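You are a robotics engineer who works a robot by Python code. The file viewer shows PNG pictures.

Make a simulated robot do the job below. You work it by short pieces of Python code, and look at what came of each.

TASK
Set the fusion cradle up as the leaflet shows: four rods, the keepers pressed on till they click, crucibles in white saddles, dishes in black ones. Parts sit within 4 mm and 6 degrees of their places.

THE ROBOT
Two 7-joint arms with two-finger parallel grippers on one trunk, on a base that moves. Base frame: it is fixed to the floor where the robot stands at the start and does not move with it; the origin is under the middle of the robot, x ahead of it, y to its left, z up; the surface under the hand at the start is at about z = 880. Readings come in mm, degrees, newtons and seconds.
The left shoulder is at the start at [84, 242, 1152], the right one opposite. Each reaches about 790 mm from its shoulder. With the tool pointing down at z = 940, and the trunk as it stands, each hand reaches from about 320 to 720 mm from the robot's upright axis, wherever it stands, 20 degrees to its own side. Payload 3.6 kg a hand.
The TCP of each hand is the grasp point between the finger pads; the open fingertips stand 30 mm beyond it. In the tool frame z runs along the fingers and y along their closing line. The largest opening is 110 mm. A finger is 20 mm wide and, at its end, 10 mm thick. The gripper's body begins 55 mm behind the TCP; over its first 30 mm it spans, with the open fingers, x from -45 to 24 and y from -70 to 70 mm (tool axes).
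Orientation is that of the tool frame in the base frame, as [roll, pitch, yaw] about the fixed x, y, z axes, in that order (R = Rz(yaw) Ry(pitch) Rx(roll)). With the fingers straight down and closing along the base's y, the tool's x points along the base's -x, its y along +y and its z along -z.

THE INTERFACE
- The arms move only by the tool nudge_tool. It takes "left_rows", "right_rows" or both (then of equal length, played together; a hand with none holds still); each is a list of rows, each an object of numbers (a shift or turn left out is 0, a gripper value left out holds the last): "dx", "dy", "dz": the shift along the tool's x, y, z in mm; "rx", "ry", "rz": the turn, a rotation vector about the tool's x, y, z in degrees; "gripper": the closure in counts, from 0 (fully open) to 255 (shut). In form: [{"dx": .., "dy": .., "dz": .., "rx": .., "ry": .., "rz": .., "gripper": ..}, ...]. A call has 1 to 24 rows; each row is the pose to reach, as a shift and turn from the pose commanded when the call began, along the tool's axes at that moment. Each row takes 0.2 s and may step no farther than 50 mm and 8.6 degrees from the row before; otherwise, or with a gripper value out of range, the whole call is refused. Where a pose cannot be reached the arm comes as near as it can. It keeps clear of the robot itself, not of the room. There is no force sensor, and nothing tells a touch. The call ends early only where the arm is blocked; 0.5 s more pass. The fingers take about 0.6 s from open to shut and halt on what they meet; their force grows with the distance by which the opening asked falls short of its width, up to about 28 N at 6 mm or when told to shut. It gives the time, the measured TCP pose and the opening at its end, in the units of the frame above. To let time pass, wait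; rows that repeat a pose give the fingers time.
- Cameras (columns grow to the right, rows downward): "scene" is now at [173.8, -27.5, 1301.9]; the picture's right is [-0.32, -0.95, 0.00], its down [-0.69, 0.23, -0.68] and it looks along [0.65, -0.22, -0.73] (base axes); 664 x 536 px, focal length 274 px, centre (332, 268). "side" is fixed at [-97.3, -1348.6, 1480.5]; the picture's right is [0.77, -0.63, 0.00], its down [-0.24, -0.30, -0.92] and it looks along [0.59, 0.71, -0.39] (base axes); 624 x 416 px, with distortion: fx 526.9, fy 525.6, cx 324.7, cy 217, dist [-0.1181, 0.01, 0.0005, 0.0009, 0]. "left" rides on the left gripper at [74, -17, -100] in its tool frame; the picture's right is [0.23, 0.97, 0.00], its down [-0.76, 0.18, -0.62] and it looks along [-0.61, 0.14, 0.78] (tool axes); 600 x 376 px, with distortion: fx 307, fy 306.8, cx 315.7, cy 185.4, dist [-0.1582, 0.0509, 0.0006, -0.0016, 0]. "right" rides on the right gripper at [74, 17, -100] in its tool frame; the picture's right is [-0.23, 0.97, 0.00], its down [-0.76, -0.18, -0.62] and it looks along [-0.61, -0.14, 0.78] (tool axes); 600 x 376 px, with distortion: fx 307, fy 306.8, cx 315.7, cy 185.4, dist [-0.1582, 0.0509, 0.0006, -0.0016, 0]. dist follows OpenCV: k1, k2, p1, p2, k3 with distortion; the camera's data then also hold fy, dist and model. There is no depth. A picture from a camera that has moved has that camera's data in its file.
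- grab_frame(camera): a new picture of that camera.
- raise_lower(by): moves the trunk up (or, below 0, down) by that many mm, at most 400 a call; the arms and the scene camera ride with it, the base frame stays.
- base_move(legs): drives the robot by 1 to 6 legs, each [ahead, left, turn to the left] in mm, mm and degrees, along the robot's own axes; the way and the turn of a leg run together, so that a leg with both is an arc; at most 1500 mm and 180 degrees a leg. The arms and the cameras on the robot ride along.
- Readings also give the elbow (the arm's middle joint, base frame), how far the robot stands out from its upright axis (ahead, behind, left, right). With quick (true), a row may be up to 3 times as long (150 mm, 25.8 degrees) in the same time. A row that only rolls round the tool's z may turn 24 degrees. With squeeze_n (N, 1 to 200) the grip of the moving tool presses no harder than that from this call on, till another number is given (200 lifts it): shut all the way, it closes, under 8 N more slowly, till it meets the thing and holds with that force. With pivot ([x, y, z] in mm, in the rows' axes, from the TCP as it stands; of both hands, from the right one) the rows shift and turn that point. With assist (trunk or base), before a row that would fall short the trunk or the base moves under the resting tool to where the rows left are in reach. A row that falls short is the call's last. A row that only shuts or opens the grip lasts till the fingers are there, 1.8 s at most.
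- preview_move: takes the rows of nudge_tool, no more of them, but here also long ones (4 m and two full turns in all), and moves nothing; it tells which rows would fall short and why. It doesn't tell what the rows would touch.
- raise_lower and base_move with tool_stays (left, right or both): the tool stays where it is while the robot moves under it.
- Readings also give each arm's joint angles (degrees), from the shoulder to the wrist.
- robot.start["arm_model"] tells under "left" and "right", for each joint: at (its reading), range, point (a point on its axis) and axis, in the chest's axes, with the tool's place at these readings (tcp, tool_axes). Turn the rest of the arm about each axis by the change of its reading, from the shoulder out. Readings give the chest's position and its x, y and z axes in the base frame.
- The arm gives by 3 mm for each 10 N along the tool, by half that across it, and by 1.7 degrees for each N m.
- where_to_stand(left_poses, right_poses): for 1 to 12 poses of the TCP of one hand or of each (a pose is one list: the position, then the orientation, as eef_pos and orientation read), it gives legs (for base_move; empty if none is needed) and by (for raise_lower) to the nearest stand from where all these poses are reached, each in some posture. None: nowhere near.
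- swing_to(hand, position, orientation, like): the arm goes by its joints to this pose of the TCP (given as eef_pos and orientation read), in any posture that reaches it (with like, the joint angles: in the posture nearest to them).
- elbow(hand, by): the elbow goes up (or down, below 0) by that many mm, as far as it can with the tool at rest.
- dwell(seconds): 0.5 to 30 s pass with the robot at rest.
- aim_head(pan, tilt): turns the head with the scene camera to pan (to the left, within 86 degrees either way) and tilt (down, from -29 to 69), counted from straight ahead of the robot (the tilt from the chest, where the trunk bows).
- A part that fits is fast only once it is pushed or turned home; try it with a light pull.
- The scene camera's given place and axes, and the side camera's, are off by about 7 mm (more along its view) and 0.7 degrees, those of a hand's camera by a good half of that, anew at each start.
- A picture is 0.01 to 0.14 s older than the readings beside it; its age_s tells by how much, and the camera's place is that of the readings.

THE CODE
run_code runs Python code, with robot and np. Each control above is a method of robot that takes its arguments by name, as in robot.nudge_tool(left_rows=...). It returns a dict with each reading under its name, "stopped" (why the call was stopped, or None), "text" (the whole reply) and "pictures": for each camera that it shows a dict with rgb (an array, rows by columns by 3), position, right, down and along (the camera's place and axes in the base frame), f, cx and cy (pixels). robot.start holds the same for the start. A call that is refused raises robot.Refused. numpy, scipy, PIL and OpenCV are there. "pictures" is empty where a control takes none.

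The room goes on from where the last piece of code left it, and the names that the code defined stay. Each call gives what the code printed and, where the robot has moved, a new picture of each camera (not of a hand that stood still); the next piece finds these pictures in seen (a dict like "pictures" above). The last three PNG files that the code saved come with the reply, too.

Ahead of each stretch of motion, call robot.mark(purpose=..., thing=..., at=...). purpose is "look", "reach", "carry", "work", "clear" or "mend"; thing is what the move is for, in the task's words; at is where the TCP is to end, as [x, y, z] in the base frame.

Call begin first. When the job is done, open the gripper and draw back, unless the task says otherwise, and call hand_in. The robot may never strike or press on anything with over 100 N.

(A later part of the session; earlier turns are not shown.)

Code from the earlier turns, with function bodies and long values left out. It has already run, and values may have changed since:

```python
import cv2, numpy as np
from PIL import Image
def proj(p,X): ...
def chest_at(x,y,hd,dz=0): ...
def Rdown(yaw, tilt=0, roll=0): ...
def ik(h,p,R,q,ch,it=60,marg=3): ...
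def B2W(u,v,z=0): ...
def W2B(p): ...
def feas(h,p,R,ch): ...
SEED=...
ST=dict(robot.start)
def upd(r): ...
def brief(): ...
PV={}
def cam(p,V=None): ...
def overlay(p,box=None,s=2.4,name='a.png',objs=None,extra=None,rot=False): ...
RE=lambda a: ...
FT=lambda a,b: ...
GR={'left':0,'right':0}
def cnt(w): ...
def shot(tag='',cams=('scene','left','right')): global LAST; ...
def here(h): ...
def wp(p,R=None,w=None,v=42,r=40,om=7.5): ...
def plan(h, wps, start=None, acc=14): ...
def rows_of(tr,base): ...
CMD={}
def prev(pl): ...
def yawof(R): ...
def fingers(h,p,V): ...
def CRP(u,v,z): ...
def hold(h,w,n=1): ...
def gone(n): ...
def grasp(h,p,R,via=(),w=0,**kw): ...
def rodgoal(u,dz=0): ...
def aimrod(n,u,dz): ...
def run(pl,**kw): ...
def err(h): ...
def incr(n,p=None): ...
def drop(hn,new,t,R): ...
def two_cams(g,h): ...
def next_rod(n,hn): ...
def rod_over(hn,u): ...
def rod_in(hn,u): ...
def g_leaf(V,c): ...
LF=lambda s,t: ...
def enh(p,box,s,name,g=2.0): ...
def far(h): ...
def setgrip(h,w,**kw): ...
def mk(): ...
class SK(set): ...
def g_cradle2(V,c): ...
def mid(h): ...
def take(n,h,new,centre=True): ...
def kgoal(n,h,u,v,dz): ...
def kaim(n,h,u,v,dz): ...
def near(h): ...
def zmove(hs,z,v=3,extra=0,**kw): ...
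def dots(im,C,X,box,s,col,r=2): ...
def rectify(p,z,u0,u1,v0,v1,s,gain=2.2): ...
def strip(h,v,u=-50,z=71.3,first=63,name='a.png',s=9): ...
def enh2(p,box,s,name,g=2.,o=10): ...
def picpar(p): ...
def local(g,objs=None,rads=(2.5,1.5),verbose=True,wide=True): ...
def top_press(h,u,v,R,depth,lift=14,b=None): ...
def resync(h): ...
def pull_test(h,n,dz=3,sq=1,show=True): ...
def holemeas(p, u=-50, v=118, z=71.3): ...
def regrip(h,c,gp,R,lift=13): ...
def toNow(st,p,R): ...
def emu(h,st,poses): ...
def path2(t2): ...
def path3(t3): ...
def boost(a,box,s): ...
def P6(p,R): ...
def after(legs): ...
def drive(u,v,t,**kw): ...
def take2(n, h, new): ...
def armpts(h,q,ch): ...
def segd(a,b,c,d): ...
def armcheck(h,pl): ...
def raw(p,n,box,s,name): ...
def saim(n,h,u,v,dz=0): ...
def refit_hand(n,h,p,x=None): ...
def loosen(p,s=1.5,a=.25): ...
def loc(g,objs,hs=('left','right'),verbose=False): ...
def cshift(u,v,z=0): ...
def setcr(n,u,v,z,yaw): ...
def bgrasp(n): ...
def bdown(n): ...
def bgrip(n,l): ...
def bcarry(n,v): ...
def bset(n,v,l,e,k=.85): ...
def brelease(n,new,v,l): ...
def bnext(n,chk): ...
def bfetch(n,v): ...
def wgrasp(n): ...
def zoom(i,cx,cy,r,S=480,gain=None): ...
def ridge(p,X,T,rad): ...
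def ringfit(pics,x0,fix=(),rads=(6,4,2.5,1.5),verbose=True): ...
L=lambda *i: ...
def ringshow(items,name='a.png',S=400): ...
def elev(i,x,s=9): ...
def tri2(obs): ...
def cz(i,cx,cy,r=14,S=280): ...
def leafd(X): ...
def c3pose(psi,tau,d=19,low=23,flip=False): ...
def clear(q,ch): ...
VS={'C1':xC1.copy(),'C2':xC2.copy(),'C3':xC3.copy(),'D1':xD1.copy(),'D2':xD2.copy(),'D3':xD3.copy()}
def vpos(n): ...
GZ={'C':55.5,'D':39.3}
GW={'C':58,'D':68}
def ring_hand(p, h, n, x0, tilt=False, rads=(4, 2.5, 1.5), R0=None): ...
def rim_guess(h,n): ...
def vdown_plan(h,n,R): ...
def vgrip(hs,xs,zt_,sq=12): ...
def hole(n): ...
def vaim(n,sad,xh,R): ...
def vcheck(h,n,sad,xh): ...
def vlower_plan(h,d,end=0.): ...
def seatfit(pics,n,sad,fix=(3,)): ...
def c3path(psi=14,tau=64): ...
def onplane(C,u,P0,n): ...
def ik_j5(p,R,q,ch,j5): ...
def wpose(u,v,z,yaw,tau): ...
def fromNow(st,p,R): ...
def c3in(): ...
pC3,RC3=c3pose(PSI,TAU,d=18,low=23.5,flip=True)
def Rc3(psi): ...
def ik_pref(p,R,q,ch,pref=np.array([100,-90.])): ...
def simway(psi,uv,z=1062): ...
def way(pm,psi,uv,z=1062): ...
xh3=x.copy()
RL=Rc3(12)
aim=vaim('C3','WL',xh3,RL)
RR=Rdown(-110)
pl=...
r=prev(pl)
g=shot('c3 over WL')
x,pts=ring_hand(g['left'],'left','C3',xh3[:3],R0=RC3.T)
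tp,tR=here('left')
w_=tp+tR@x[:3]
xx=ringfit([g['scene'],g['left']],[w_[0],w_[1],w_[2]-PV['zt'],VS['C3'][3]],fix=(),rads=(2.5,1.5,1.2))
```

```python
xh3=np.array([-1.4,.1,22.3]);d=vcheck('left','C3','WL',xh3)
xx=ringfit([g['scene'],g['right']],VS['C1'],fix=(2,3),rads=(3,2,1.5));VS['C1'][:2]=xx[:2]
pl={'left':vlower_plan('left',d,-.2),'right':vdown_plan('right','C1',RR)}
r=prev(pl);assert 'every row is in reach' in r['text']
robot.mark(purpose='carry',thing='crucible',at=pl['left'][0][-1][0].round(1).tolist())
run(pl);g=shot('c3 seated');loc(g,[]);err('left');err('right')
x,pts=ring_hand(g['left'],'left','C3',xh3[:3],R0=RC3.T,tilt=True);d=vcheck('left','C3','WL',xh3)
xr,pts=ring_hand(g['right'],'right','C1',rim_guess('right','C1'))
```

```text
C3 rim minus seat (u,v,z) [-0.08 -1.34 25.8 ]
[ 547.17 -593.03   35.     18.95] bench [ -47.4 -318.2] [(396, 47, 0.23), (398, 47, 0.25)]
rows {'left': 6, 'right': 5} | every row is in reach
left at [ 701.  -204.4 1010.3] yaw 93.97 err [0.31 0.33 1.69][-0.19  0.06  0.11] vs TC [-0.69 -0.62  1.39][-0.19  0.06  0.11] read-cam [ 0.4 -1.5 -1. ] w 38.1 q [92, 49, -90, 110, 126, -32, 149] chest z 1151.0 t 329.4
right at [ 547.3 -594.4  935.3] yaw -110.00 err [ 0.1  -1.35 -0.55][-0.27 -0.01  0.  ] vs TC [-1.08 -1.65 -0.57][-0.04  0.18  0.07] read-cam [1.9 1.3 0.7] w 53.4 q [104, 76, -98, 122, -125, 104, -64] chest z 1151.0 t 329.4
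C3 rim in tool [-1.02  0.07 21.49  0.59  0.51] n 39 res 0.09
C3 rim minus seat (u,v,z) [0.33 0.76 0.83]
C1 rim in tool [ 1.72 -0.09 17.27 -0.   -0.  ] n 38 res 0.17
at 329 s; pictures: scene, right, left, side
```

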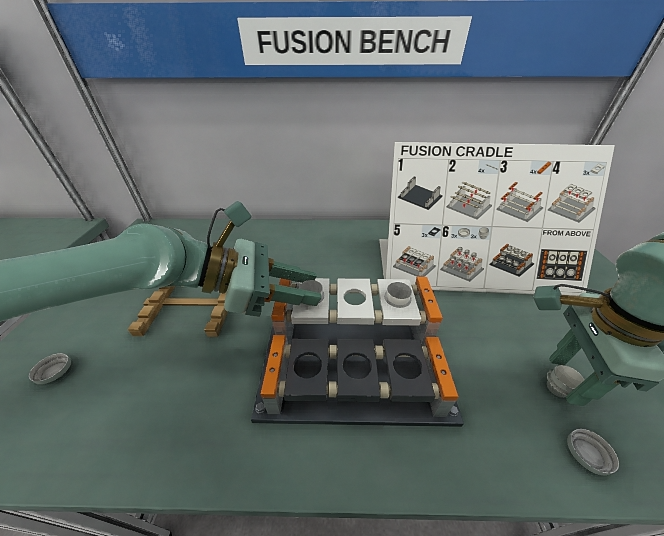

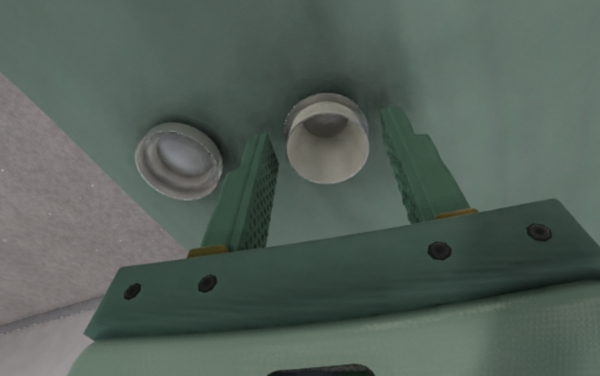

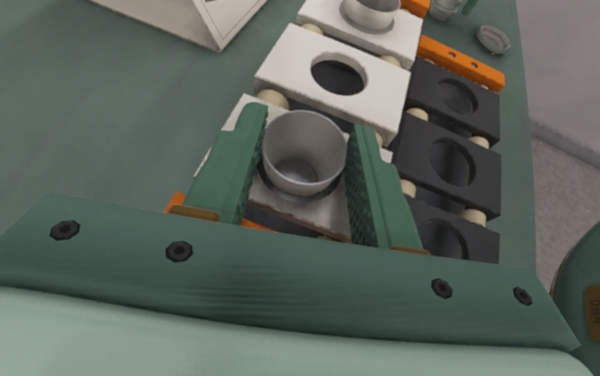

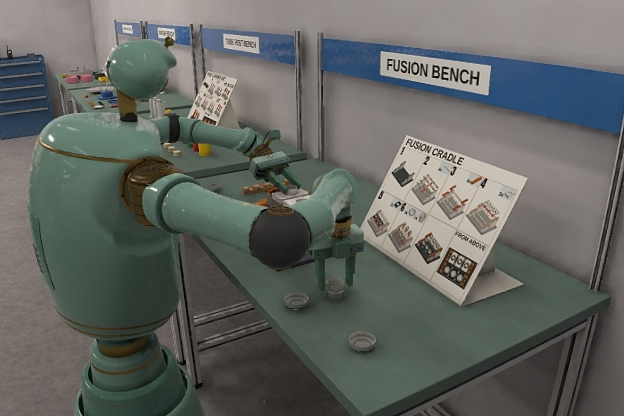

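```python
print({k:np.round(v,2) for k,v in VS.items()})
xx=ringfit([g['scene'],g['right']],VS['C1'],fix=(2,),rads=(3,2,1.5,1.2))
xx2=ringfit([g['scene'],g['right']],VS['C1'],fix=(),rads=(3,2,1.5,1.2))
tp,tR=here('right');print(tR.T@(np.r_[xx[:2],xx[2]+PV['zt']]-tp),tR.T@(np.r_[xx2[:2],xx2[2]+PV['zt']]-tp))
a=np.arange(24)*np.pi/12;C=cam(g['right']);im=zoom(g['right']['id'],327,140,60,720).copy()
for u in proj(C,np.c_[xx[0]+xx[3]*np.cos(a),xx[1]+xx[3]*np.sin(a),0*a+xx[2]+PV['zt']]): cv2.circle(im,(int((u[0]-327+60+.5)*6),int((u[1]-140+60+.5)*6)),2,(255,0,0),-1)
for u in proj(C,np.c_[xx[0]+21.5*np.cos(a),xx[1]+21.5*np.sin(a),0*a+20.5+PV['zt']]): cv2.circle(im,(int((u[0]-327+60+.5)*6),int((u[1]-140+60+.5)*6)),2,(0,0,255),-1)
Image.fromarray(im).save('a.png')
```

```text
{'C1': array([ 547.17, -593.03,   35.  ,   18.95]), 'C2': array([ 816.99, -330.26,   35.  ,   18.95]), 'C3': array([1026.76, -611.76,   35.  ,   18.95]), 'D1': array([687.01, 210.2 ,  14.7 ,  24.4 ]), 'D2': array([ 461.63, -566.27,   14.7 ,   24.4 ]), 'D3': array([ 468.87, -761.28,   14.7 ,   24.4 ])}
[ 546.92 -594.27   35.     19.34] bench [ -47.5 -319.5] [(399, 30, 0.7), (401, 37, 0.29)]
[ 546.25 -595.57   32.69   19.74] bench [ -47.9 -320.8] [(399, 27, 0.23), (401, 37, 0.29)]
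[ 0.07467643 -0.40026132 19.95197843] [-1.36571274 -0.59045687 22.2683589 ]
at 329 s; pictures: a.png
```

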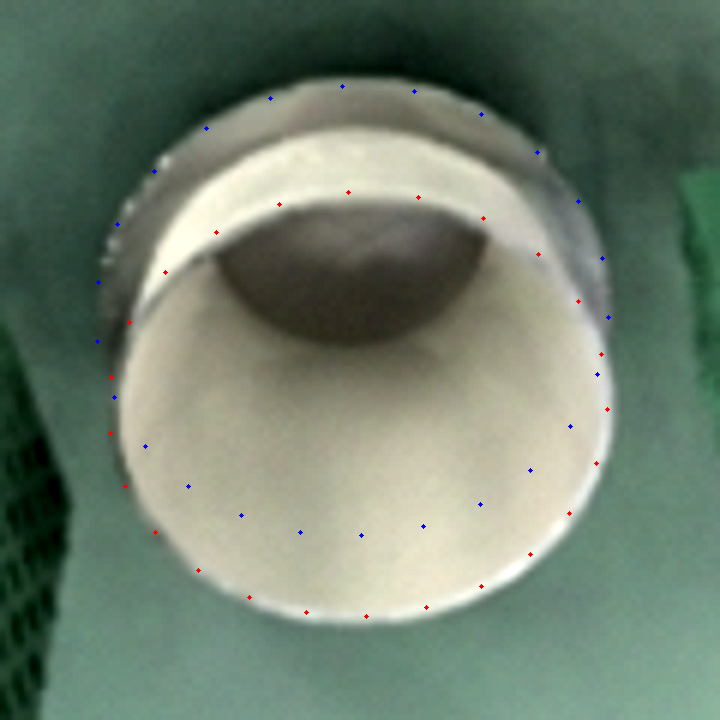

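```python
robot.mark(purpose='reach',thing='crucible',at=CMD['right'][0].round(1).tolist())
bl=CMD['left'];br=CMD['right']
run({'left':([(bl[0],bl[1],cnt(54))],bl),'right':([(br[0],br[1],255)],br)},squeeze_n=12)
g=shot('c3 released, c1 gripped');loc(g,[]);err('left');err('right')
seatfit([g['scene'],g['left']],'C3','WL',fix=())
xr,pts=ring_hand(g['right'],'right','C1',[0,0,20],tilt=True)
```

```text
left at [ 700.8 -204.5 1009.3] yaw 93.91 err [0.1  0.27 0.67][0.31 0.08 0.09] vs TC [-0.9  -0.68  0.37][0.31 0.08 0.09] read-cam [ 1.3 -2.2 -0.4] w 54.2 q [93, 49, -90, 111, 125, -32, 150] chest z 1151.0 t 330.8
right at [ 548.1 -591.8  935.8] yaw -110.01 err [ 0.9   1.25 -0.  ][-0.33 -0.2  -0.01] vs TC [-0.28  0.94 -0.03][-0.1  -0.    0.06] read-cam [ 0.2 -2.3 -0.1] w 37.6 q [104, 76, -97, 122, -125, 104, -64] chest z 1151.0 t 330.8
C3 rim u,v,z [50.8 70.7] 118.6 hole [50.5 69.9]
C1 rim in tool [-0.66  0.08 22.08 -0.28 -4.93] n 44 res 0.17
at 331 s; pictures: scene, right, left, side
```

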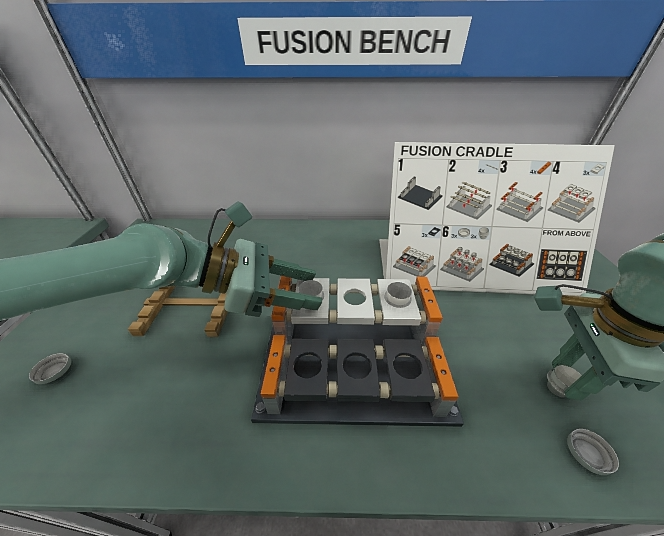

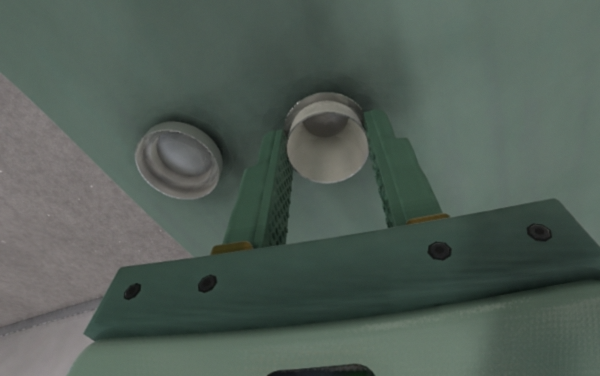

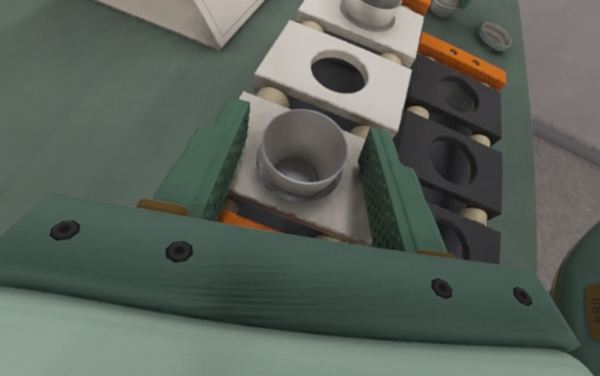

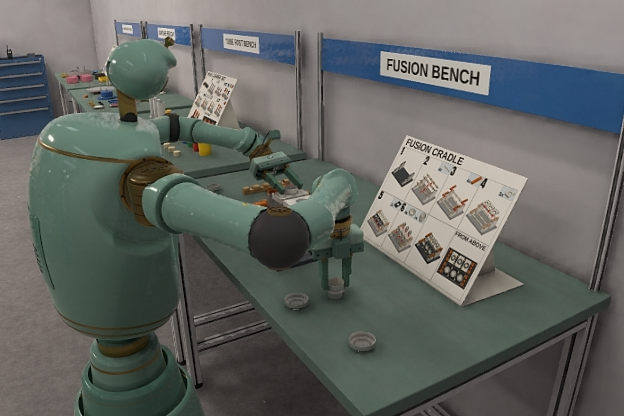

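```python
x0,y0,h0=ST['robot x, y, heading'];chA=chest_at(x0,y0,h0);q0=np.array(ST['left_joint angles'],float)
print(SEED)
for yaw in (130,100,81.3,40,0,-50,-98.7):
    o=[]
    for p_ in(vpos('D1')+[0,0,100],vpos('D1')+[0,0,40],CRP(*hole('BL'),100)):
        q=feas('left',p_,Rdown(yaw),chA);o.append(None if q is None else q.round(0).astype(int).tolist())
    print(yaw,o)
b=here('left');RD=Rdown(81.3)
tl,_=plan('left',[wp(b[0]+cshift(0,22,36),b[1],v=25,r=25),wp(B2W(10,300,1060),Rdown(88,-25),v=45,r=80),wp(vpos('D1')+[0,0,GZ['D']+60],RD,w=GW['D'],v=45)])
q=q0.copy()
for p_,R_,g_ in tl:
    q,e=ik('left',p_,R_,q,chA);print(W2B(p_).round(0),q.round(0),'%.1f'%e)
```

```text
{'left': [[100, 40, -90, 90, 130, -110, 60], [100, 40, -90, 90, 130, -110, -60], [100, 40, -90, 90, 130, -110, 150], [120, 20, -100, 50, 130, -90, 40], [100, 70, -90, 125, 120, -110, 0]], 'right': [[100, 40, -90, 90, -130, 110, -60], [100, 40, -90, 90, -130, 110, 60], [100, 40, -90, 90, -130, 110, -150], [120, 20, -100, 50, -130, 90, -40], [100, 70, -90, 125, -120, 110, 0]]}
130 [[87, 81, -72, 103, 129, -117, -161], [79, 81, -74, 103, 118, -104, -168], [98, 21, -84, 112, 129, -118, -91]]
100 [[118, 81, -107, 103, 128, -110, 165], [108, 81, -106, 103, 119, -98, 159], [93, 21, -79, 112, 131, -124, -118]]
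81.3 [[116, 81, -104, 103, 128, -110, 147], [106, 81, -104, 103, 119, -98, 141], [149, 0, -139, 112, 152, -48, 168]]
40 [[111, 81, -98, 103, 128, -112, 106], [101, 81, -98, 103, 119, -99, 100], [118, 19, -106, 112, 129, -89, 163]]
0 [[105, 82, -92, 103, 128, -113, 67], [95, 81, -92, 103, 119, -100, 61], [113, 21, -100, 112, 128, -97, 127]]
-50 [[97, 81, -83, 103, 128, -115, 18], [88, 81, -84, 103, 119, -102, 11], [106, 21, -93, 112, 128, -106, 82]]
-98.7 [[89, 81, -74, 103, 129, -117, -30], [81, 81, -76, 103, 118, -104, -37], [99, 21, -86, 112, 129, -115, 39]]
[  49.   94. 1019.] [ 92.  50. -89. 110. 128. -34. 148.] 0.0
[  48.  108. 1037.] [ 93.  53. -87. 111. 131. -37. 148.] 0.0
[  45.  130. 1047.] [ 97.  55. -88. 111. 133. -44. 151.] 0.0
[  38.  165. 1050.] [102.  59. -90. 111. 136. -54. 154.] 0.0
[  30.  201. 1052.] [106.  61. -91. 111. 139. -65. 157.] 0.0
[  23.  237. 1055.] [111.  64. -93. 110. 141. -75. 160.] 0.0
[  16.  273. 1054.] [114.  65. -95. 109. 143. -85. 163.] 0.0
[   9.  310. 1049.] [116.  68. -97. 108. 143. -94. 163.] 0.0
[1.000e+00 3.520e+02 1.038e+03] [ 117.   71.  -98.  107.  142. -101.  161.] 0.0
[  -7.  393. 1022.] [ 117.   74. -100.  107.  140. -105.  158.] 0.0
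[ -14.  434. 1005.] [ 116.   77. -101.  106.  136. -109.  154.] 0.0
[-20. 468. 991.] [ 115.   80. -102.  104.  132. -110.  150.] 0.0
[-24. 489. 983.] [ 114.   81. -102.  104.  129. -111.  148.] 0.0
[-25. 497. 980.] [ 114.   81. -102.  103.  128. -111.  147.] 0.2
at 331 s; pictures: none, as the robot has not moved
```

```python
VS['C1'][3]=19.2;VS['C3'][3]=19.2;VS['C2'][3]=19.2
xr=np.array([0,0,20.6]);RRp=Rdown(-103);aimR=vaim('C1','WM',xr,RRp)
b=CMD['left'];br=CMD['right'];RD=Rdown(0);VS['D1'][:2]=[687.6,210.3]
pl={'left':plan('left',[wp(b[0]+cshift(0,22,36),b[1],v=25,r=25),wp(B2W(15,280,1065),Rdown(60,-28),v=45,r=90,om=8),wp(vpos('D1')+[0,0,GZ['D']+60],RD,w=GW['D'],v=45,om=8)],start=b),
    'right':plan('right',[wp(br[0]+[0,0,25],br[1],v=12,r=0),wp(B2W(-42,-300,1040),br[1],v=35,r=70),wp(B2W(-5,-130,1078),RRp,v=40,r=60),wp(aimR+cshift(-4,-8,56),RRp,v=36,r=22),wp(aimR+[0,0,26],RRp,v=16)],start=br)}
for i in range(max(len(pl[h][0]) for h in pl)):
    print(*[str(W2B(pl[h][0][min(i,len(pl[h][0])-1)][0]).round(0).astype(int).tolist()) for h in pl])
r=prev(pl)
```

```text
[49, 94, 1017] [-47, -318, 945]
[48, 107, 1035] [-47, -318, 957]
[46, 123, 1045] [-47, -316, 971]
[41, 146, 1049] [-45, -310, 997]
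[36, 173, 1052] [-41, -294, 1027]
[31, 200, 1055] [-34, -264, 1046]
[26, 227, 1057] [-26, -227, 1056]
[20, 253, 1057] [-18, -190, 1065]
[15, 280, 1054] [-9, -153, 1072]
[11, 306, 1050] [2, -118, 1076]
[6, 331, 1043] [14, -85, 1077]
[1, 357, 1035] [28, -53, 1076]
[-4, 382, 1025] [41, -25, 1075]
[-8, 408, 1015] [48, -9, 1067]
[-13, 433, 1005] [51, -3, 1053]
[-17, 459, 995] [52, -1, 1045]
[-21, 479, 987] [52, -1, 1045]
[-23, 492, 982] [52, -1, 1045]
[-24, 497, 980] [52, -1, 1045]
rows {'left': 19, 'right': 16} | every row is in reach
at 331 s; pictures: scene, side
```

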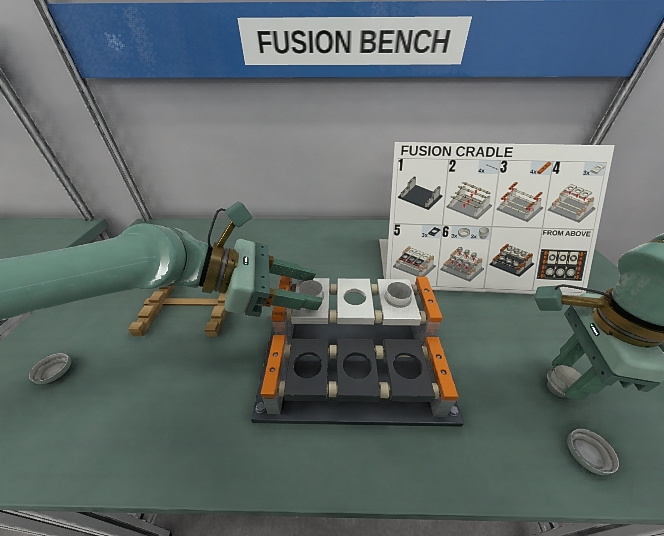

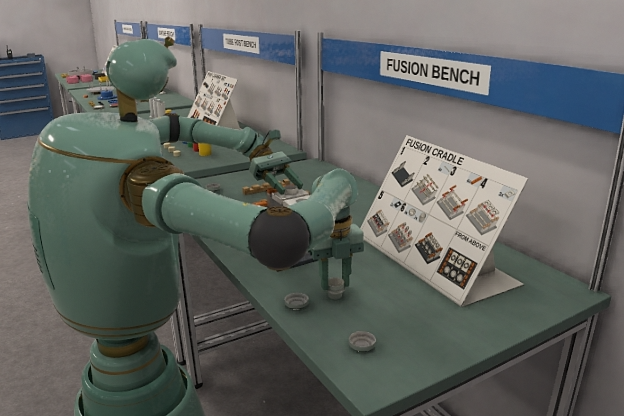

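```python
robot.mark(purpose='carry',thing='crucible',at=(aimR+[0,0,26]).round(1).tolist())
run(pl,squeeze_n=12);g=shot('c1 over WM');loc(g,[],verbose=True);err('left');err('right')
xr,pts=ring_hand(g['right'],'right','C1',[0,0,20.6]);d=vcheck('right','C1','WM',xr)
xt,pts=ring_hand(g['right'],'right','C1',[0,0,20.6],tilt=True)
tp,tR=here('right');w_=tp+tR@xr[:3]
xx=ringfit([g['scene'],g['right']],[w_[0],w_[1],w_[2]-PV['zt'],19.2],fix=(),rads=(2.5,1.5,1.2));print('in tool',tR.T@(np.r_[xx[:2],xx[2]+PV['zt']]-tp))
xd=ringfit([g['scene'],g['left']],VS['D1'],fix=(2,),rads=(3,2,1.5))
```

```text
405 scene cr:108/0.19 R1:26/0.26 R2:21/0.27 R3:24/0.34 R4:26/0.35 KL:55/0.18 KR3:63/0.18 KRH:63/0.17 KLH:62/0.21 WM:66/0.24 WL:72/0.32 WR:73/0.25 BR:74/0.33 BM:77/0.34 BL:79/0.39
406 left Fleft:53/0.21
407 right R1:13/0.60 R2:5/0.66 R3:7/0.93 WM:45/0.13 WL:16/1.04 WR:13/0.42 BR:29/0.22 BM:54/0.63 BL:36/0.44 Fright:47/0.28
left at [687.8 208.5 980.4] yaw -0.17 err [ 0.2  -1.84  0.75][ 0.08 -0.05 -0.17] vs TC [-0.8  -2.79  0.45][ 0.08 -0.05 -0.17] read-cam [-1.4  0.4 -1.5] w 67.7 q [97, 82, -81, 105, 130, -117, 70] chest z 1149.0 t 335.1
right at [ 691.7 -293.7 1043.6] yaw -102.78 err [ 0.62 -0.42 -1.48][ 0.13 -0.23  0.22] vs TC [-0.57 -0.99 -0.77][ 0.36 -0.04  0.29] read-cam [ 0.6  0.8 -0.7] w 37.6 q [112, 15, -90, 86, -117, 115, -52] chest z 1149.0 t 335.1
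C1 rim in tool [ 1.63 -0.47 17.47  0.   -0.  ] n 38 res 0.27
C1 rim minus seat (u,v,z) [ 0.38  1.39 27.65]
C1 rim in tool [-1.54 -0.27 23.62 -2.42 -4.32] n 40 res 0.31
[ 691.1  -293.2   143.62   19.56] bench [51.7 -0.7] [(405, 29, 0.14), (407, 33, 0.31)]
in tool [ 0.28743132 -0.72403962 19.69259709]
[687.2  210.06  14.7   24.48] bench [-24.8 496.7] [(405, 47, 0.25), (406, 48, 0.05)]
at 335 s; pictures: scene, right, left, side
```

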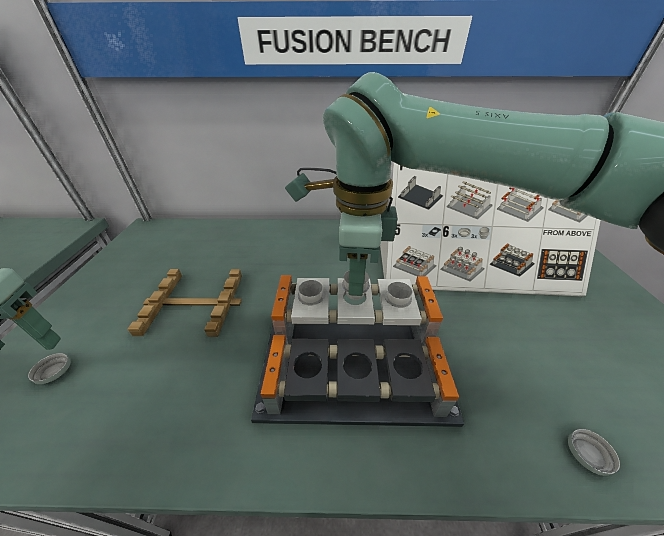

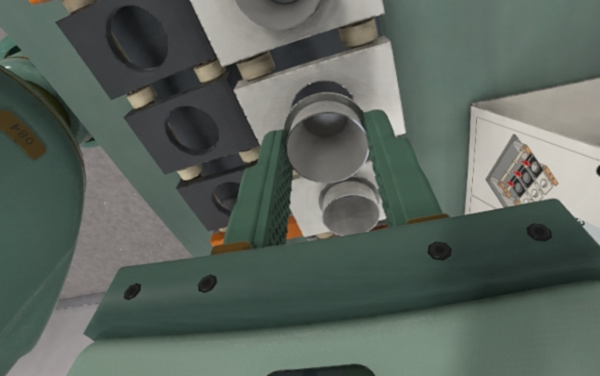

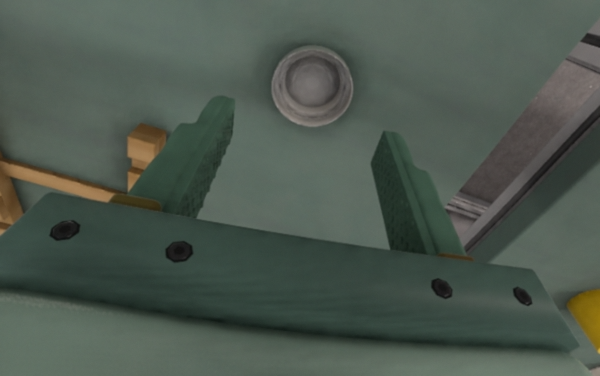

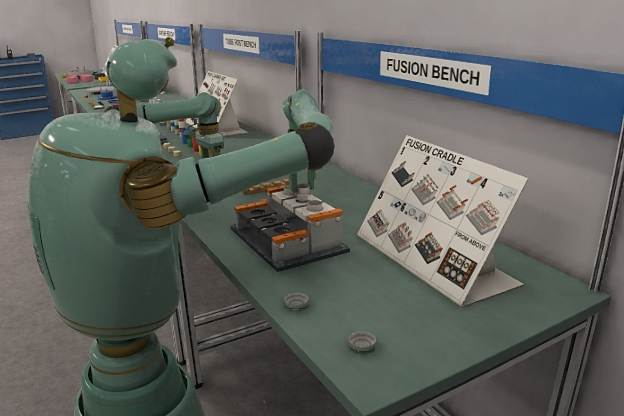

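```python
xr=np.array([.1,-.3,20.1]);d=vcheck('right','C1','WM',xr);VS['D1'][:2]=xd[:2];VS['D1'][3]=24.45
pl={'right':vlower_plan('right',d,-.3),'left':vdown_plan('left','D1',RD)}
r=prev(pl);assert 'every row is in reach' in r['text']
robot.mark(purpose='carry',thing='crucible',at=pl['right'][0][-1][0].round(1).tolist())
run(pl,squeeze_n=12);g=shot('c1 seated');loc(g,[]);err('left');err('right')
d=vcheck('right','C1','WM',xr)
xl,pts=ring_hand(g['left'],'left','D1',rim_guess('left','D1'));print('guess',rim_guess('left','D1'))
xd=ringfit([g['scene'],g['left']],VS['D1'],fix=(2,),rads=(3,2,1.5))
```

```text
C1 rim minus seat (u,v,z) [ 0.45 -0.14 25.02]
rows {'right': 6, 'left': 5} | every row is in reach
left at [686.1 208.5 921.2] yaw 0.27 err [-1.12 -1.55  1.58][0.01 0.46 0.27] vs TC [-1.96 -3.34  1.66][0.09 0.41 0.1 ] read-cam [ 0.   1.1 -2. ] w 63.4 q [89, 82, -83, 104, 120, -104, 64] chest z 1149.0 t 336.5
right at [ 691.2 -292.9 1019.5] yaw -102.84 err [ 0.55  0.19 -0.3 ][ 0.04 -0.3   0.16] vs TC [-0.71 -0.28  0.41][ 0.27 -0.11  0.24] read-cam [ 0.5  1.  -0.1] w 37.6 q [110, 16, -91, 87, -119, 113, -50] chest z 1149.0 t 336.5
C1 rim minus seat (u,v,z) [-0.08  0.55  0.88]
D1 rim in tool [-0.04  0.47 25.19  0.    0.  ] n 45 res 0.05
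guess [-1.33229344  1.53488531 26.17254479]
[686.47 209.09  14.7   24.66] bench [-25.3 495.6] [(408, 31, 0.5), (409, 45, 0.04)]
at 337 s; pictures: scene, right, left, side
```

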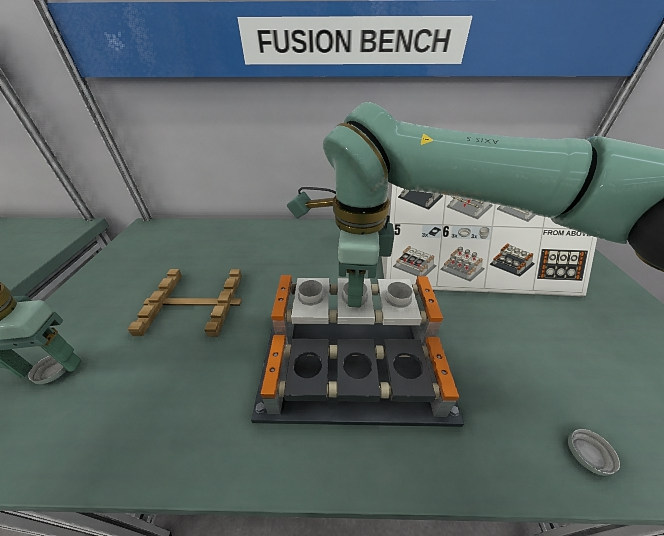

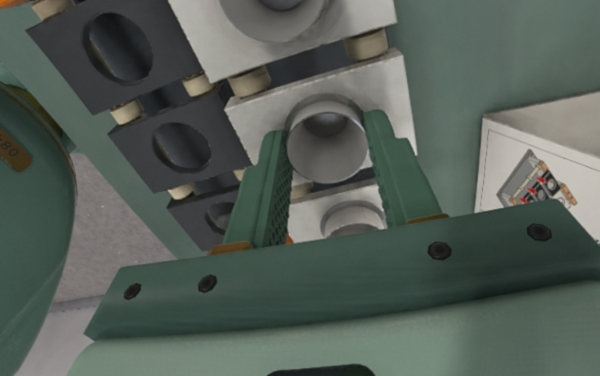

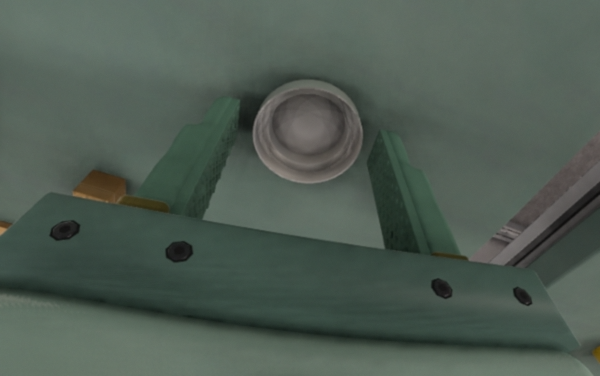

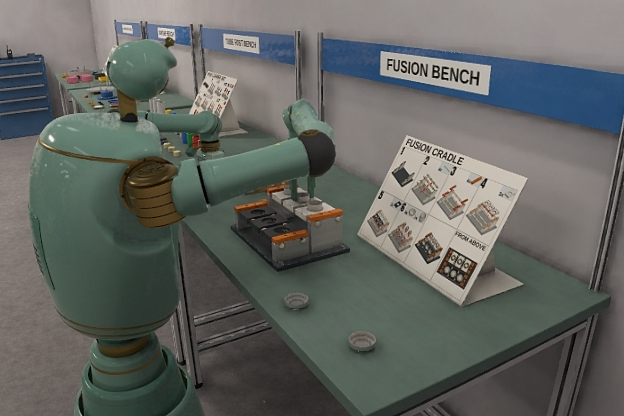

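```python
bl=CMD['left'];br=CMD['right']
pL=bl[0]+bl[1]@np.array([-.3,.5,1.5]);pR=br[0]+[0,0,-.6]
robot.mark(purpose='reach',thing='dish',at=pL.round(1).tolist())
run({'left':([(pL,bl[1],GR['left']),(pL,bl[1],255)],bl),'right':([(pR,br[1],255),(pR,br[1],cnt(53))],br)},squeeze_n=12)
g=shot('c1 released, d1 gripped');loc(g,[]);err('left');err('right')
seatfit([g['scene'],g['right']],'C1','WM',fix=())
xl,pts=ring_hand(g['left'],'left','D1',[0,0,24.5]);xl_t,pts=ring_hand(g['left'],'left','D1',[0,0,24.5],tilt=True);print('guess',rim_guess('left','D1'))
```

```text
left at [687.5 209.9 919.2] yaw 0.39 err [-0.02 -0.7   1.03][0.07 0.04 0.39] vs TC [-0.86 -2.49  1.11][ 0.14 -0.01  0.22] read-cam [ 0.6  1.4 -0.7] w 49.8 q [89, 82, -83, 104, 119, -103, 63] chest z 1148.9 t 337.8
right at [ 691.8 -292.7 1017.8] yaw -102.89 err [ 1.14  0.36 -1.46][ 0.04 -0.21  0.11] vs TC [-0.13 -0.1  -0.75][ 0.27 -0.02  0.18] read-cam [ 0.3 -0.3 -1.3] w 53.4 q [110, 16, -91, 87, -119, 112, -50] chest z 1148.9 t 337.8
C1 rim u,v,z [50.5  1.1] 118.8 hole [50.3  0.3]
D1 rim in tool [ 0.37 -0.09 23.89 -0.   -0.  ] n 43 res 0.09
D1 rim in tool [ 0.04 -0.12 24.57 -0.21 -0.88] n 47 res 0.18
guess [ 0.26792583  0.1764919  24.13427131]
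at 338 s; pictures: scene, right, left, side
```

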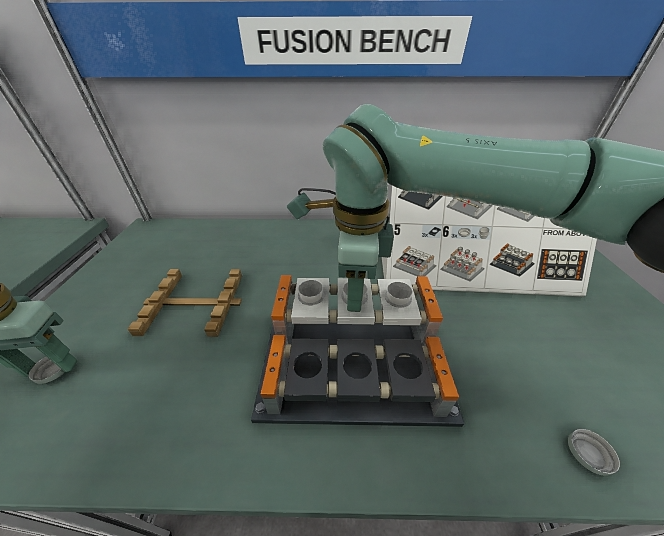

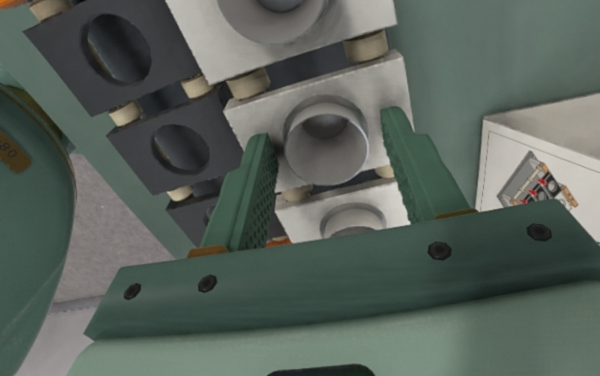

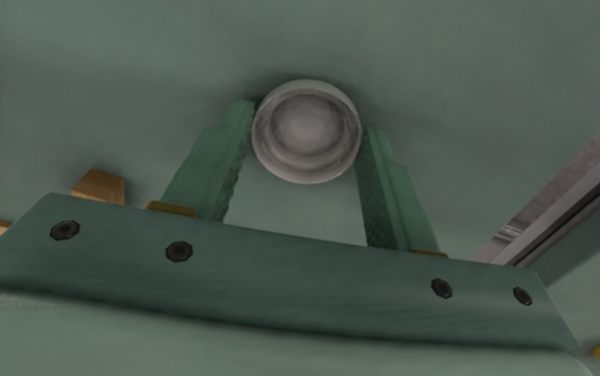

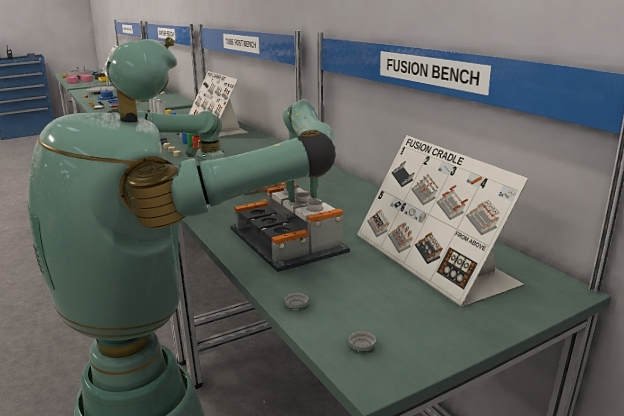

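```python
bl=CMD['left'];br=CMD['right'];VS['D2'][:2]=[461.4,-566.4];VS['D2'][3]=24.45;VS['D3'][3]=24.45;RR=Rdown(-103)
pl={'left':plan('left',[wp(bl[0]+[0,0,16],bl[1],v=8)],start=bl),
    'right':plan('right',[wp(br[0]+[0,0,50],br[1],v=25,r=25),wp(B2W(-90,-210,1062),RR,v=45,r=80),wp(vpos('D2')+[0,0,GZ['D']+60],RR,w=GW['D'],v=42)],start=br)}
for p_,R_,g_ in pl['right'][0]: print(W2B(p_).round(0).astype(int).tolist(),end=' ')
r=prev(pl);assert 'every row is in reach' in r['text']
robot.mark(purpose='reach',thing='dish',at=pl['right'][0][-1][0].round(1).tolist())
run(pl,squeeze_n=12);g=shot('d1 lifted');loc(g,[]);err('left');err('right')
xl,pts=ring_hand(g['left'],'left','D1',[0,0,24.2]);xl_t,pts=ring_hand(g['left'],'left','D1',[0,0,24.2],tilt=True)
xd=ringfit([g['scene'],g['right']],VS['D2'],fix=(2,),rads=(3,2,1.5))
for n,s in(('C3','WL'),('C1','WM'),('C2','WR')): seatfit([g['scene']],n,s,fix=(2,3))
```

```text
[51, -1, 1030] [51, -1, 1052] [41, -16, 1068] [20, -47, 1068] [-5, -84, 1066] [-29, -120, 1065] [-54, -157, 1063] [-77, -193, 1056] [-97, -227, 1041] [-113, -258, 1020] [-126, -283, 998] [-133, -298, 985] [-136, -304, 980] rows {'left': 3, 'right': 13} | every row is in reach
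left at [687.1 210.  936. ] yaw 0.44 err [-0.4  -0.57  1.89][-0.06 -0.04  0.44] vs TC [-1.26 -2.37  1.97][ 0.01 -0.09  0.27] read-cam [-0.2  0.6  0.2] w 49.8 q [90, 82, -82, 104, 122, -106, 64] chest z 1151.5 t 340.9
right at [ 463.2 -564.6  979.4] yaw -102.83 err [ 1.76  1.77 -0.24][-0.21 -0.09  0.17] vs TC [0.7  1.18 0.13][0.02 0.11 0.24] read-cam [ 0.3 -1.  -0.6] w 68.4 q [109, 87, -93, 141, -123, 114, -68] chest z 1151.5 t 340.9
D1 rim in tool [ 0.49 -0.14 23.62  0.   -0.  ] n 39 res 0.14
D1 rim in tool [-0.7  -0.07 26.05 -0.03 -2.5 ] n 46 res 0.23
[ 462.73 -566.27   14.7    24.43] bench [-134.8 -303.9] [(414, 43, 0.76), (416, 45, 0.17)]
C3 rim u,v,z [51.4 71.1] 118.2 hole [50.5 69.9]
C1 rim u,v,z [50.5  0.8] 118.2 hole [50.3  0.3]
C2 rim u,v,z [ 48.4 -70. ] 118.2 hole [ 49.6 -69.3]
at 341 s; pictures: scene, right, left, side
```

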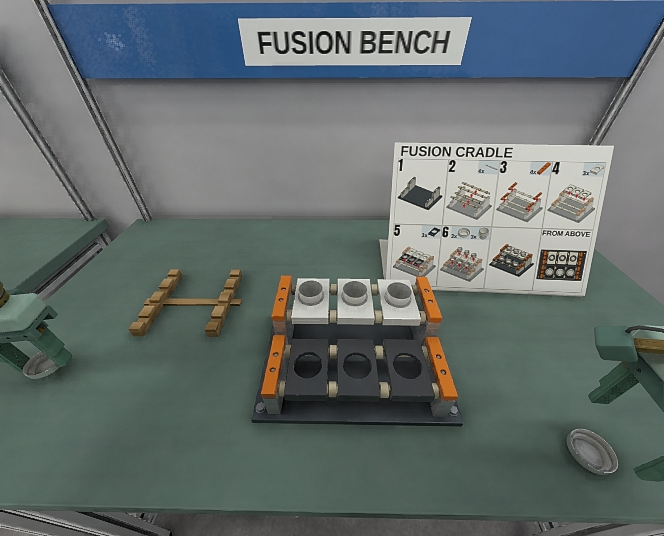

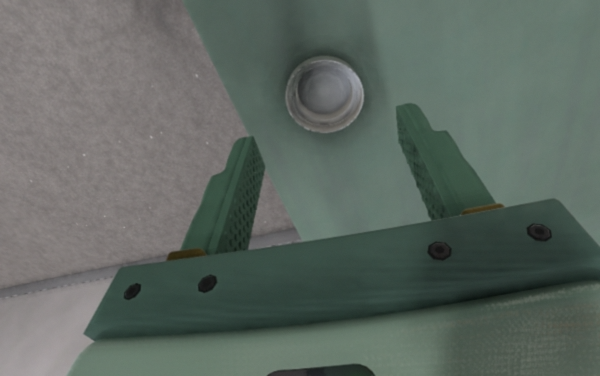

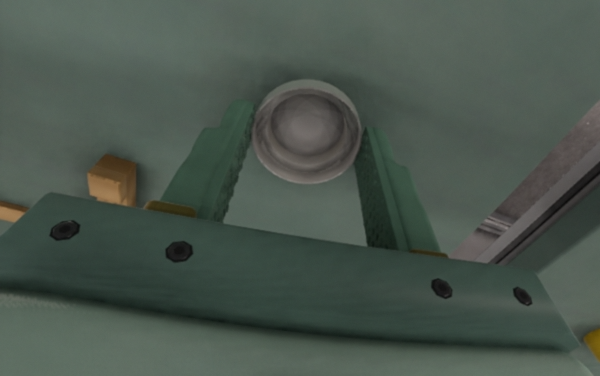

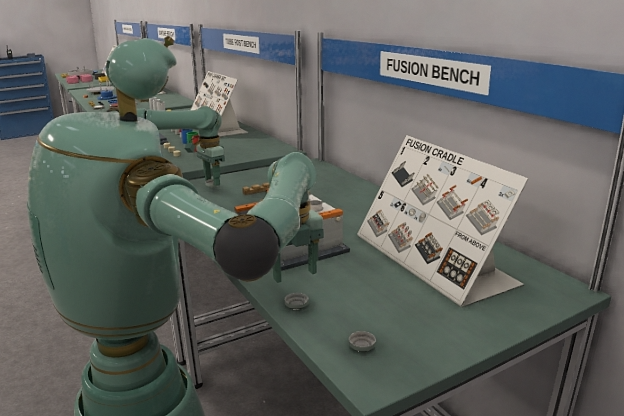

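```python
print({k:round(v,2) for k,v in PV.items() if isinstance(k,str) and not k[0].isdigit() and not k.startswith('p') and len(k)<9 and not any(c.isdigit() for c in k.split(':')[0][-2:])})
```

```text
{'zt': np.float64(880.33), 'cr.pu': 104.0, 'cr.pv': 150.0, 'cr.ph': 10.0, 'cr.wu': 50.0, 'cr.wv': 118.0, 'cr.hl': 46.0, 'cr.ht': 9.0, 'cr.su': 30.0, 'cr.sw': 6.75, 'cr.sd': 12.0, 'cr.pin': 12.0, 'cr.pinh': 12.32, 'kp.l': 46.0, 'kp.w': 9.0, 'kp.h': 10.0, 'kp.r': 3.85, 'kp.d': 12.0, 'ws.l': 44.0, 'ws.w': 28.0, 'ws.h': 15.0, 'ws.r': 18.0, 'ws.t': 7.0, 'ws.f': 6.0, 'bs.l': 44.0, 'bs.w': 28.0, 'bs.h': 15.0, 'bs.r': 20.0, 'bs.t': 7.0, 'bs.f': 6.0, 'rd.l': 130.0, 'rd.r': 5.9, 'rd.R': 9.5, 'fg.z': np.float64(30.18), 'fg.y': np.float64(0.5), 'cr:x': np.float64(641.25), 'cr:y': np.float64(-285.97), 'cr:z': 0.0, 'cr:a': np.float64(-8.69), 'cr:rx': 0.0, 'cr:ry': 0.0, 'fg.sy': np.float64(-0.08), 'lf.w': 211.08, 'lf.l': 299.92, 'lf.a': 29.52, 'lf.f': 189.07, 'leaf:x': np.float64(763.83), 'leaf:y': np.float64(-595.11), 'leaf:z': 0.0, 'leaf:a': np.float64(-11.58), 'leaf:rx': 0.0, 'leaf:ry': 0.0, 'cr.pr': 2.84, 'KL:x': np.float64(609.84), 'KL:y': np.float64(-161.97), 'KL:z': np.float64(61.45), 'KL:a': np.float64(-8.7), 'KL:rx': 0.0, 'KL:ry': np.float64(-0.05), 'KR:x': np.float64(574.05), 'KR:y': np.float64(-395.18), 'KR:z': np.float64(63.58), 'KR:a': np.float64(-9.21), 'KR:rx': 0.0, 'KR:ry': np.float64(0.3), 'KRH:x': np.float64(672.68), 'KRH:y': np.float64(-409.8), 'KRH:z': np.float64(96.6), 'KRH:a': np.float64(-8.4), 'KRH:rx': np.float64(1.11), 'KRH:ry': np.float64(0.06), 'KLH:x': np.float64(708.72), 'KLH:y': np.float64(-176.76), 'KLH:z': np.float64(96.52), 'KLH:a': np.float64(-8.36), 'KLH:rx': np.float64(0.87), 'KLH:ry': np.float64(-0.02), 'WM:x': np.float64(691.04), 'WM:y': np.float64(-293.28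), 'WM:z': np.float64(86.91), 'WM:a': np.float64(-8.67), 'WM:rx': np.float64(-0.5), 'WM:ry': np.float64(-0.18), 'WL:x': np.float64(701.76), 'WL:y': np.float64(-224.52), 'WL:z': np.float64(86.62), 'WL:a': np.float64(-8.82), 'WL:rx': np.float64(0.1), 'WL:ry': np.float64(0.13), 'WR:x': np.float64(679.82), 'WR:y': np.float64(-361.94), 'WR:z': np.float64(86.64), 'WR:a': np.float64(-8.63), 'WR:rx': np.float64(0.1), 'WR:ry': np.float64(-0.01), 'BR:x': np.float64(581.37), 'BR:y': np.float64(-348.8), 'BR:z': np.float64(52.02), 'BR:a': np.float64(-8.37), 'BR:rx': np.float64(0.91), 'BR:ry': np.float64(-0.41), 'BM:x': np.float64(591.61), 'BM:y': np.float64(-278.33), 'BM:z': np.float64(51.65), 'BM:a': np.float64(-7.75), 'BM:rx': np.float64(0.48), 'BM:ry': np.float64(-0.32), 'BL:x': np.float64(601.46), 'BL:y': np.float64(-208.48), 'BL:z': np.float64(52.55), 'BL:a': np.float64(-8.7), 'BL:rx': np.float64(-1.52), 'BL:ry': np.float64(0.26)}
at 341 s; pictures: none, as the robot has not moved
```

```python
xl=np.array([.2,-.1,24.2]);RLp=Rdown(-68.7);aimL=vaim('D1','BL',xl,RLp);bl=CMD['left'];VS['D2'][:2]=xd[:2]
pl={'left':plan('left',[wp(B2W(-30,470,1000),Rdown(-6),v=30,r=50),wp(B2W(-45,200,1030),Rdown(-55),v=42,r=60),wp(aimL+cshift(0,8,44),RLp,v=36,r=25),wp(aimL+[0,0,16],RLp,v=15)],start=bl),
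    'right':vdown_plan('right','D2',RR)}
for p_,R_,g_ in pl['left'][0]: print(W2B(p_).round(0).astype(int).tolist(),end=' ')
r=prev(pl);assert 'every row is in reach' in r['text']
robot.mark(purpose='carry',thing='dish',at=pl['left'][0][-1][0].round(1).tolist())
run(pl,squeeze_n=12);g=shot('d1 over BL');loc(g,[],verbose=True);err('left');err('right')
x_,pts=ring_hand(g['left'],'left','D1',[0,0,24.2]);d=vcheck('left','D1','BL',xl)
xr,pts=ring_hand(g['right'],'right','D2',rim_guess('right','D2'));print('guess',rim_guess('right','D2'))
xd=ringfit([g['scene'],g['right']],VS['D2'],fix=(2,),rads=(3,2,1.5))
```

```text
[-25, 493, 944] [-27, 483, 966] [-29, 465, 988] [-32, 438, 1002] [-34, 399, 1008] [-36, 358, 1012] [-38, 318, 1017] [-41, 278, 1021] [-43, 237, 1026] [-45, 198, 1028] [-46, 163, 1028] [-47, 128, 1026] [-48, 97, 1024] [-49, 80, 1017] [-49, 72, 1004] [-49, 70, 996] rows {'left': 16, 'right': 5} | every row is in reach
417 scene cr:91/0.17 R1:25/0.28 R2:19/0.20 R3:10/0.53 R4:8/0.23 KL:51/0.48 KR3:64/0.17 KRH:63/0.19 WM:32/0.22 WR:72/0.21 BR:73/0.30 BM:71/0.35 BL:42/0.41
418 left cr:11/0.29 R1:6/0.40 R2:8/1.16 R3:8/0.87 R4:7/0.35 KL:47/0.32 KLH:64/0.17 WL:20/0.56 BM:26/0.71 BL:27/0.41 Fleft:41/0.31
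419 right Fright:40/0.38
left at [ 603.4 -210.   997.4] yaw -68.13 err [ 1.76 -1.35  1.48][-0.14  0.2   0.57] vs TC [-0.37 -2.99  0.93][-0.06  0.15  0.4 ] read-cam [ 0.8  0.7 -1.2] w 49.8 q [101, 20, -83, 112, 134, -119, 72] chest z 1149.7 t 344.4
right at [ 461.8 -567.   917.9] yaw -103.14 err [-0.9  -0.71 -1.77][ 0.17 -0.05 -0.14] vs TC [-1.25 -0.5  -1.25][0.2  0.05 0.1 ] read-cam [ 2.1 -0.3 -0.2] w 63.3 q [100, 87, -99, 141, -129, 101, -62] chest z 1149.7 t 344.4
D1 rim in tool [ 0.38 -0.2  23.69  0.   -0.  ] n 29 res 0.03
D1 rim minus seat (u,v,z) [ 1.87 -1.14 17.48]
D2 rim in tool [ 0.2  -0.74 23.15 -0.    0.  ] n 43 res 0.15
guess [ 0.82822365  0.70511131 22.83390253]
[ 461.26 -566.35   14.7    24.35] bench [-136.3 -304.2] [(417, 47, 0.51), (419, 43, 0.22)]
at 344 s; pictures: scene, right, left, side
```

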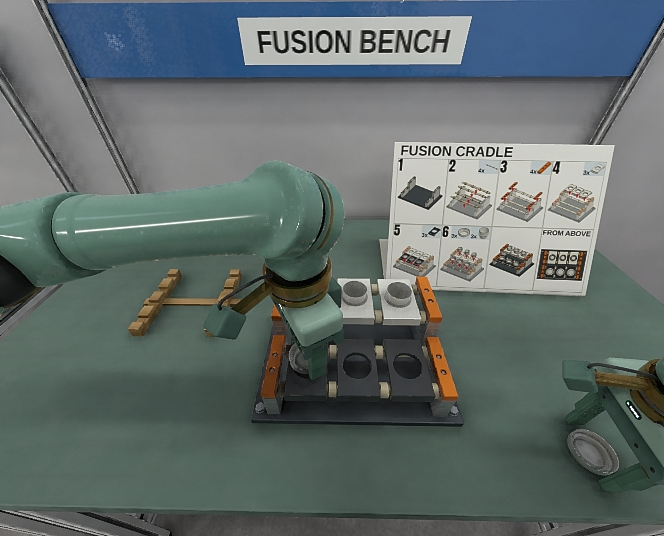

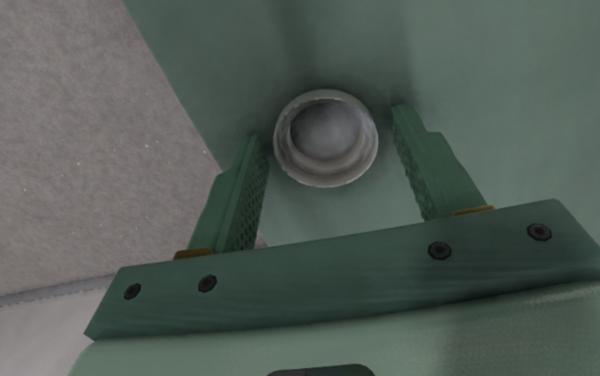

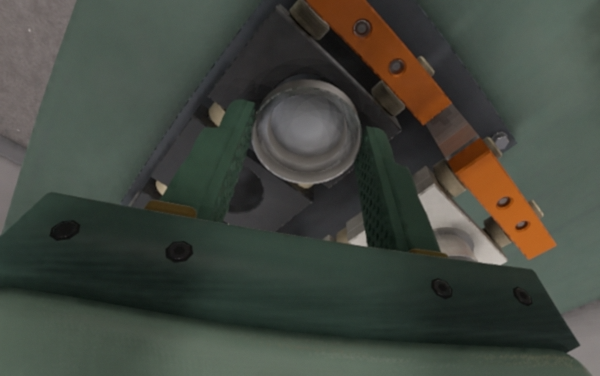

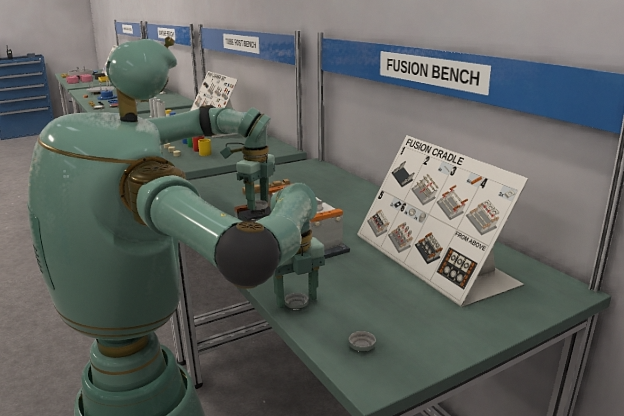

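```python
overlay(g['left'],(180,0,560,280),3,'a.png',['KL','KLH','BL','WL','BM'])
tp,tR=here('left');w_=tp+tR@xl
xx=ringfit([g['scene'],g['left']],[w_[0],w_[1],w_[2]-PV['zt'],24.45],fix=(),rads=(2.5,1.5,1.2));print('in tool',tR.T@(np.r_[xx[:2],xx[2]+PV['zt']]-tp))
```

```text
[ 603.47 -210.59   91.74   24.8 ] bench [-46.9  68.4] [(417, 20, 0.25), (418, 29, 0.06)]
in tool [-0.57583961 -0.05243971 25.33761712]
at 344 s; pictures: a.png
```

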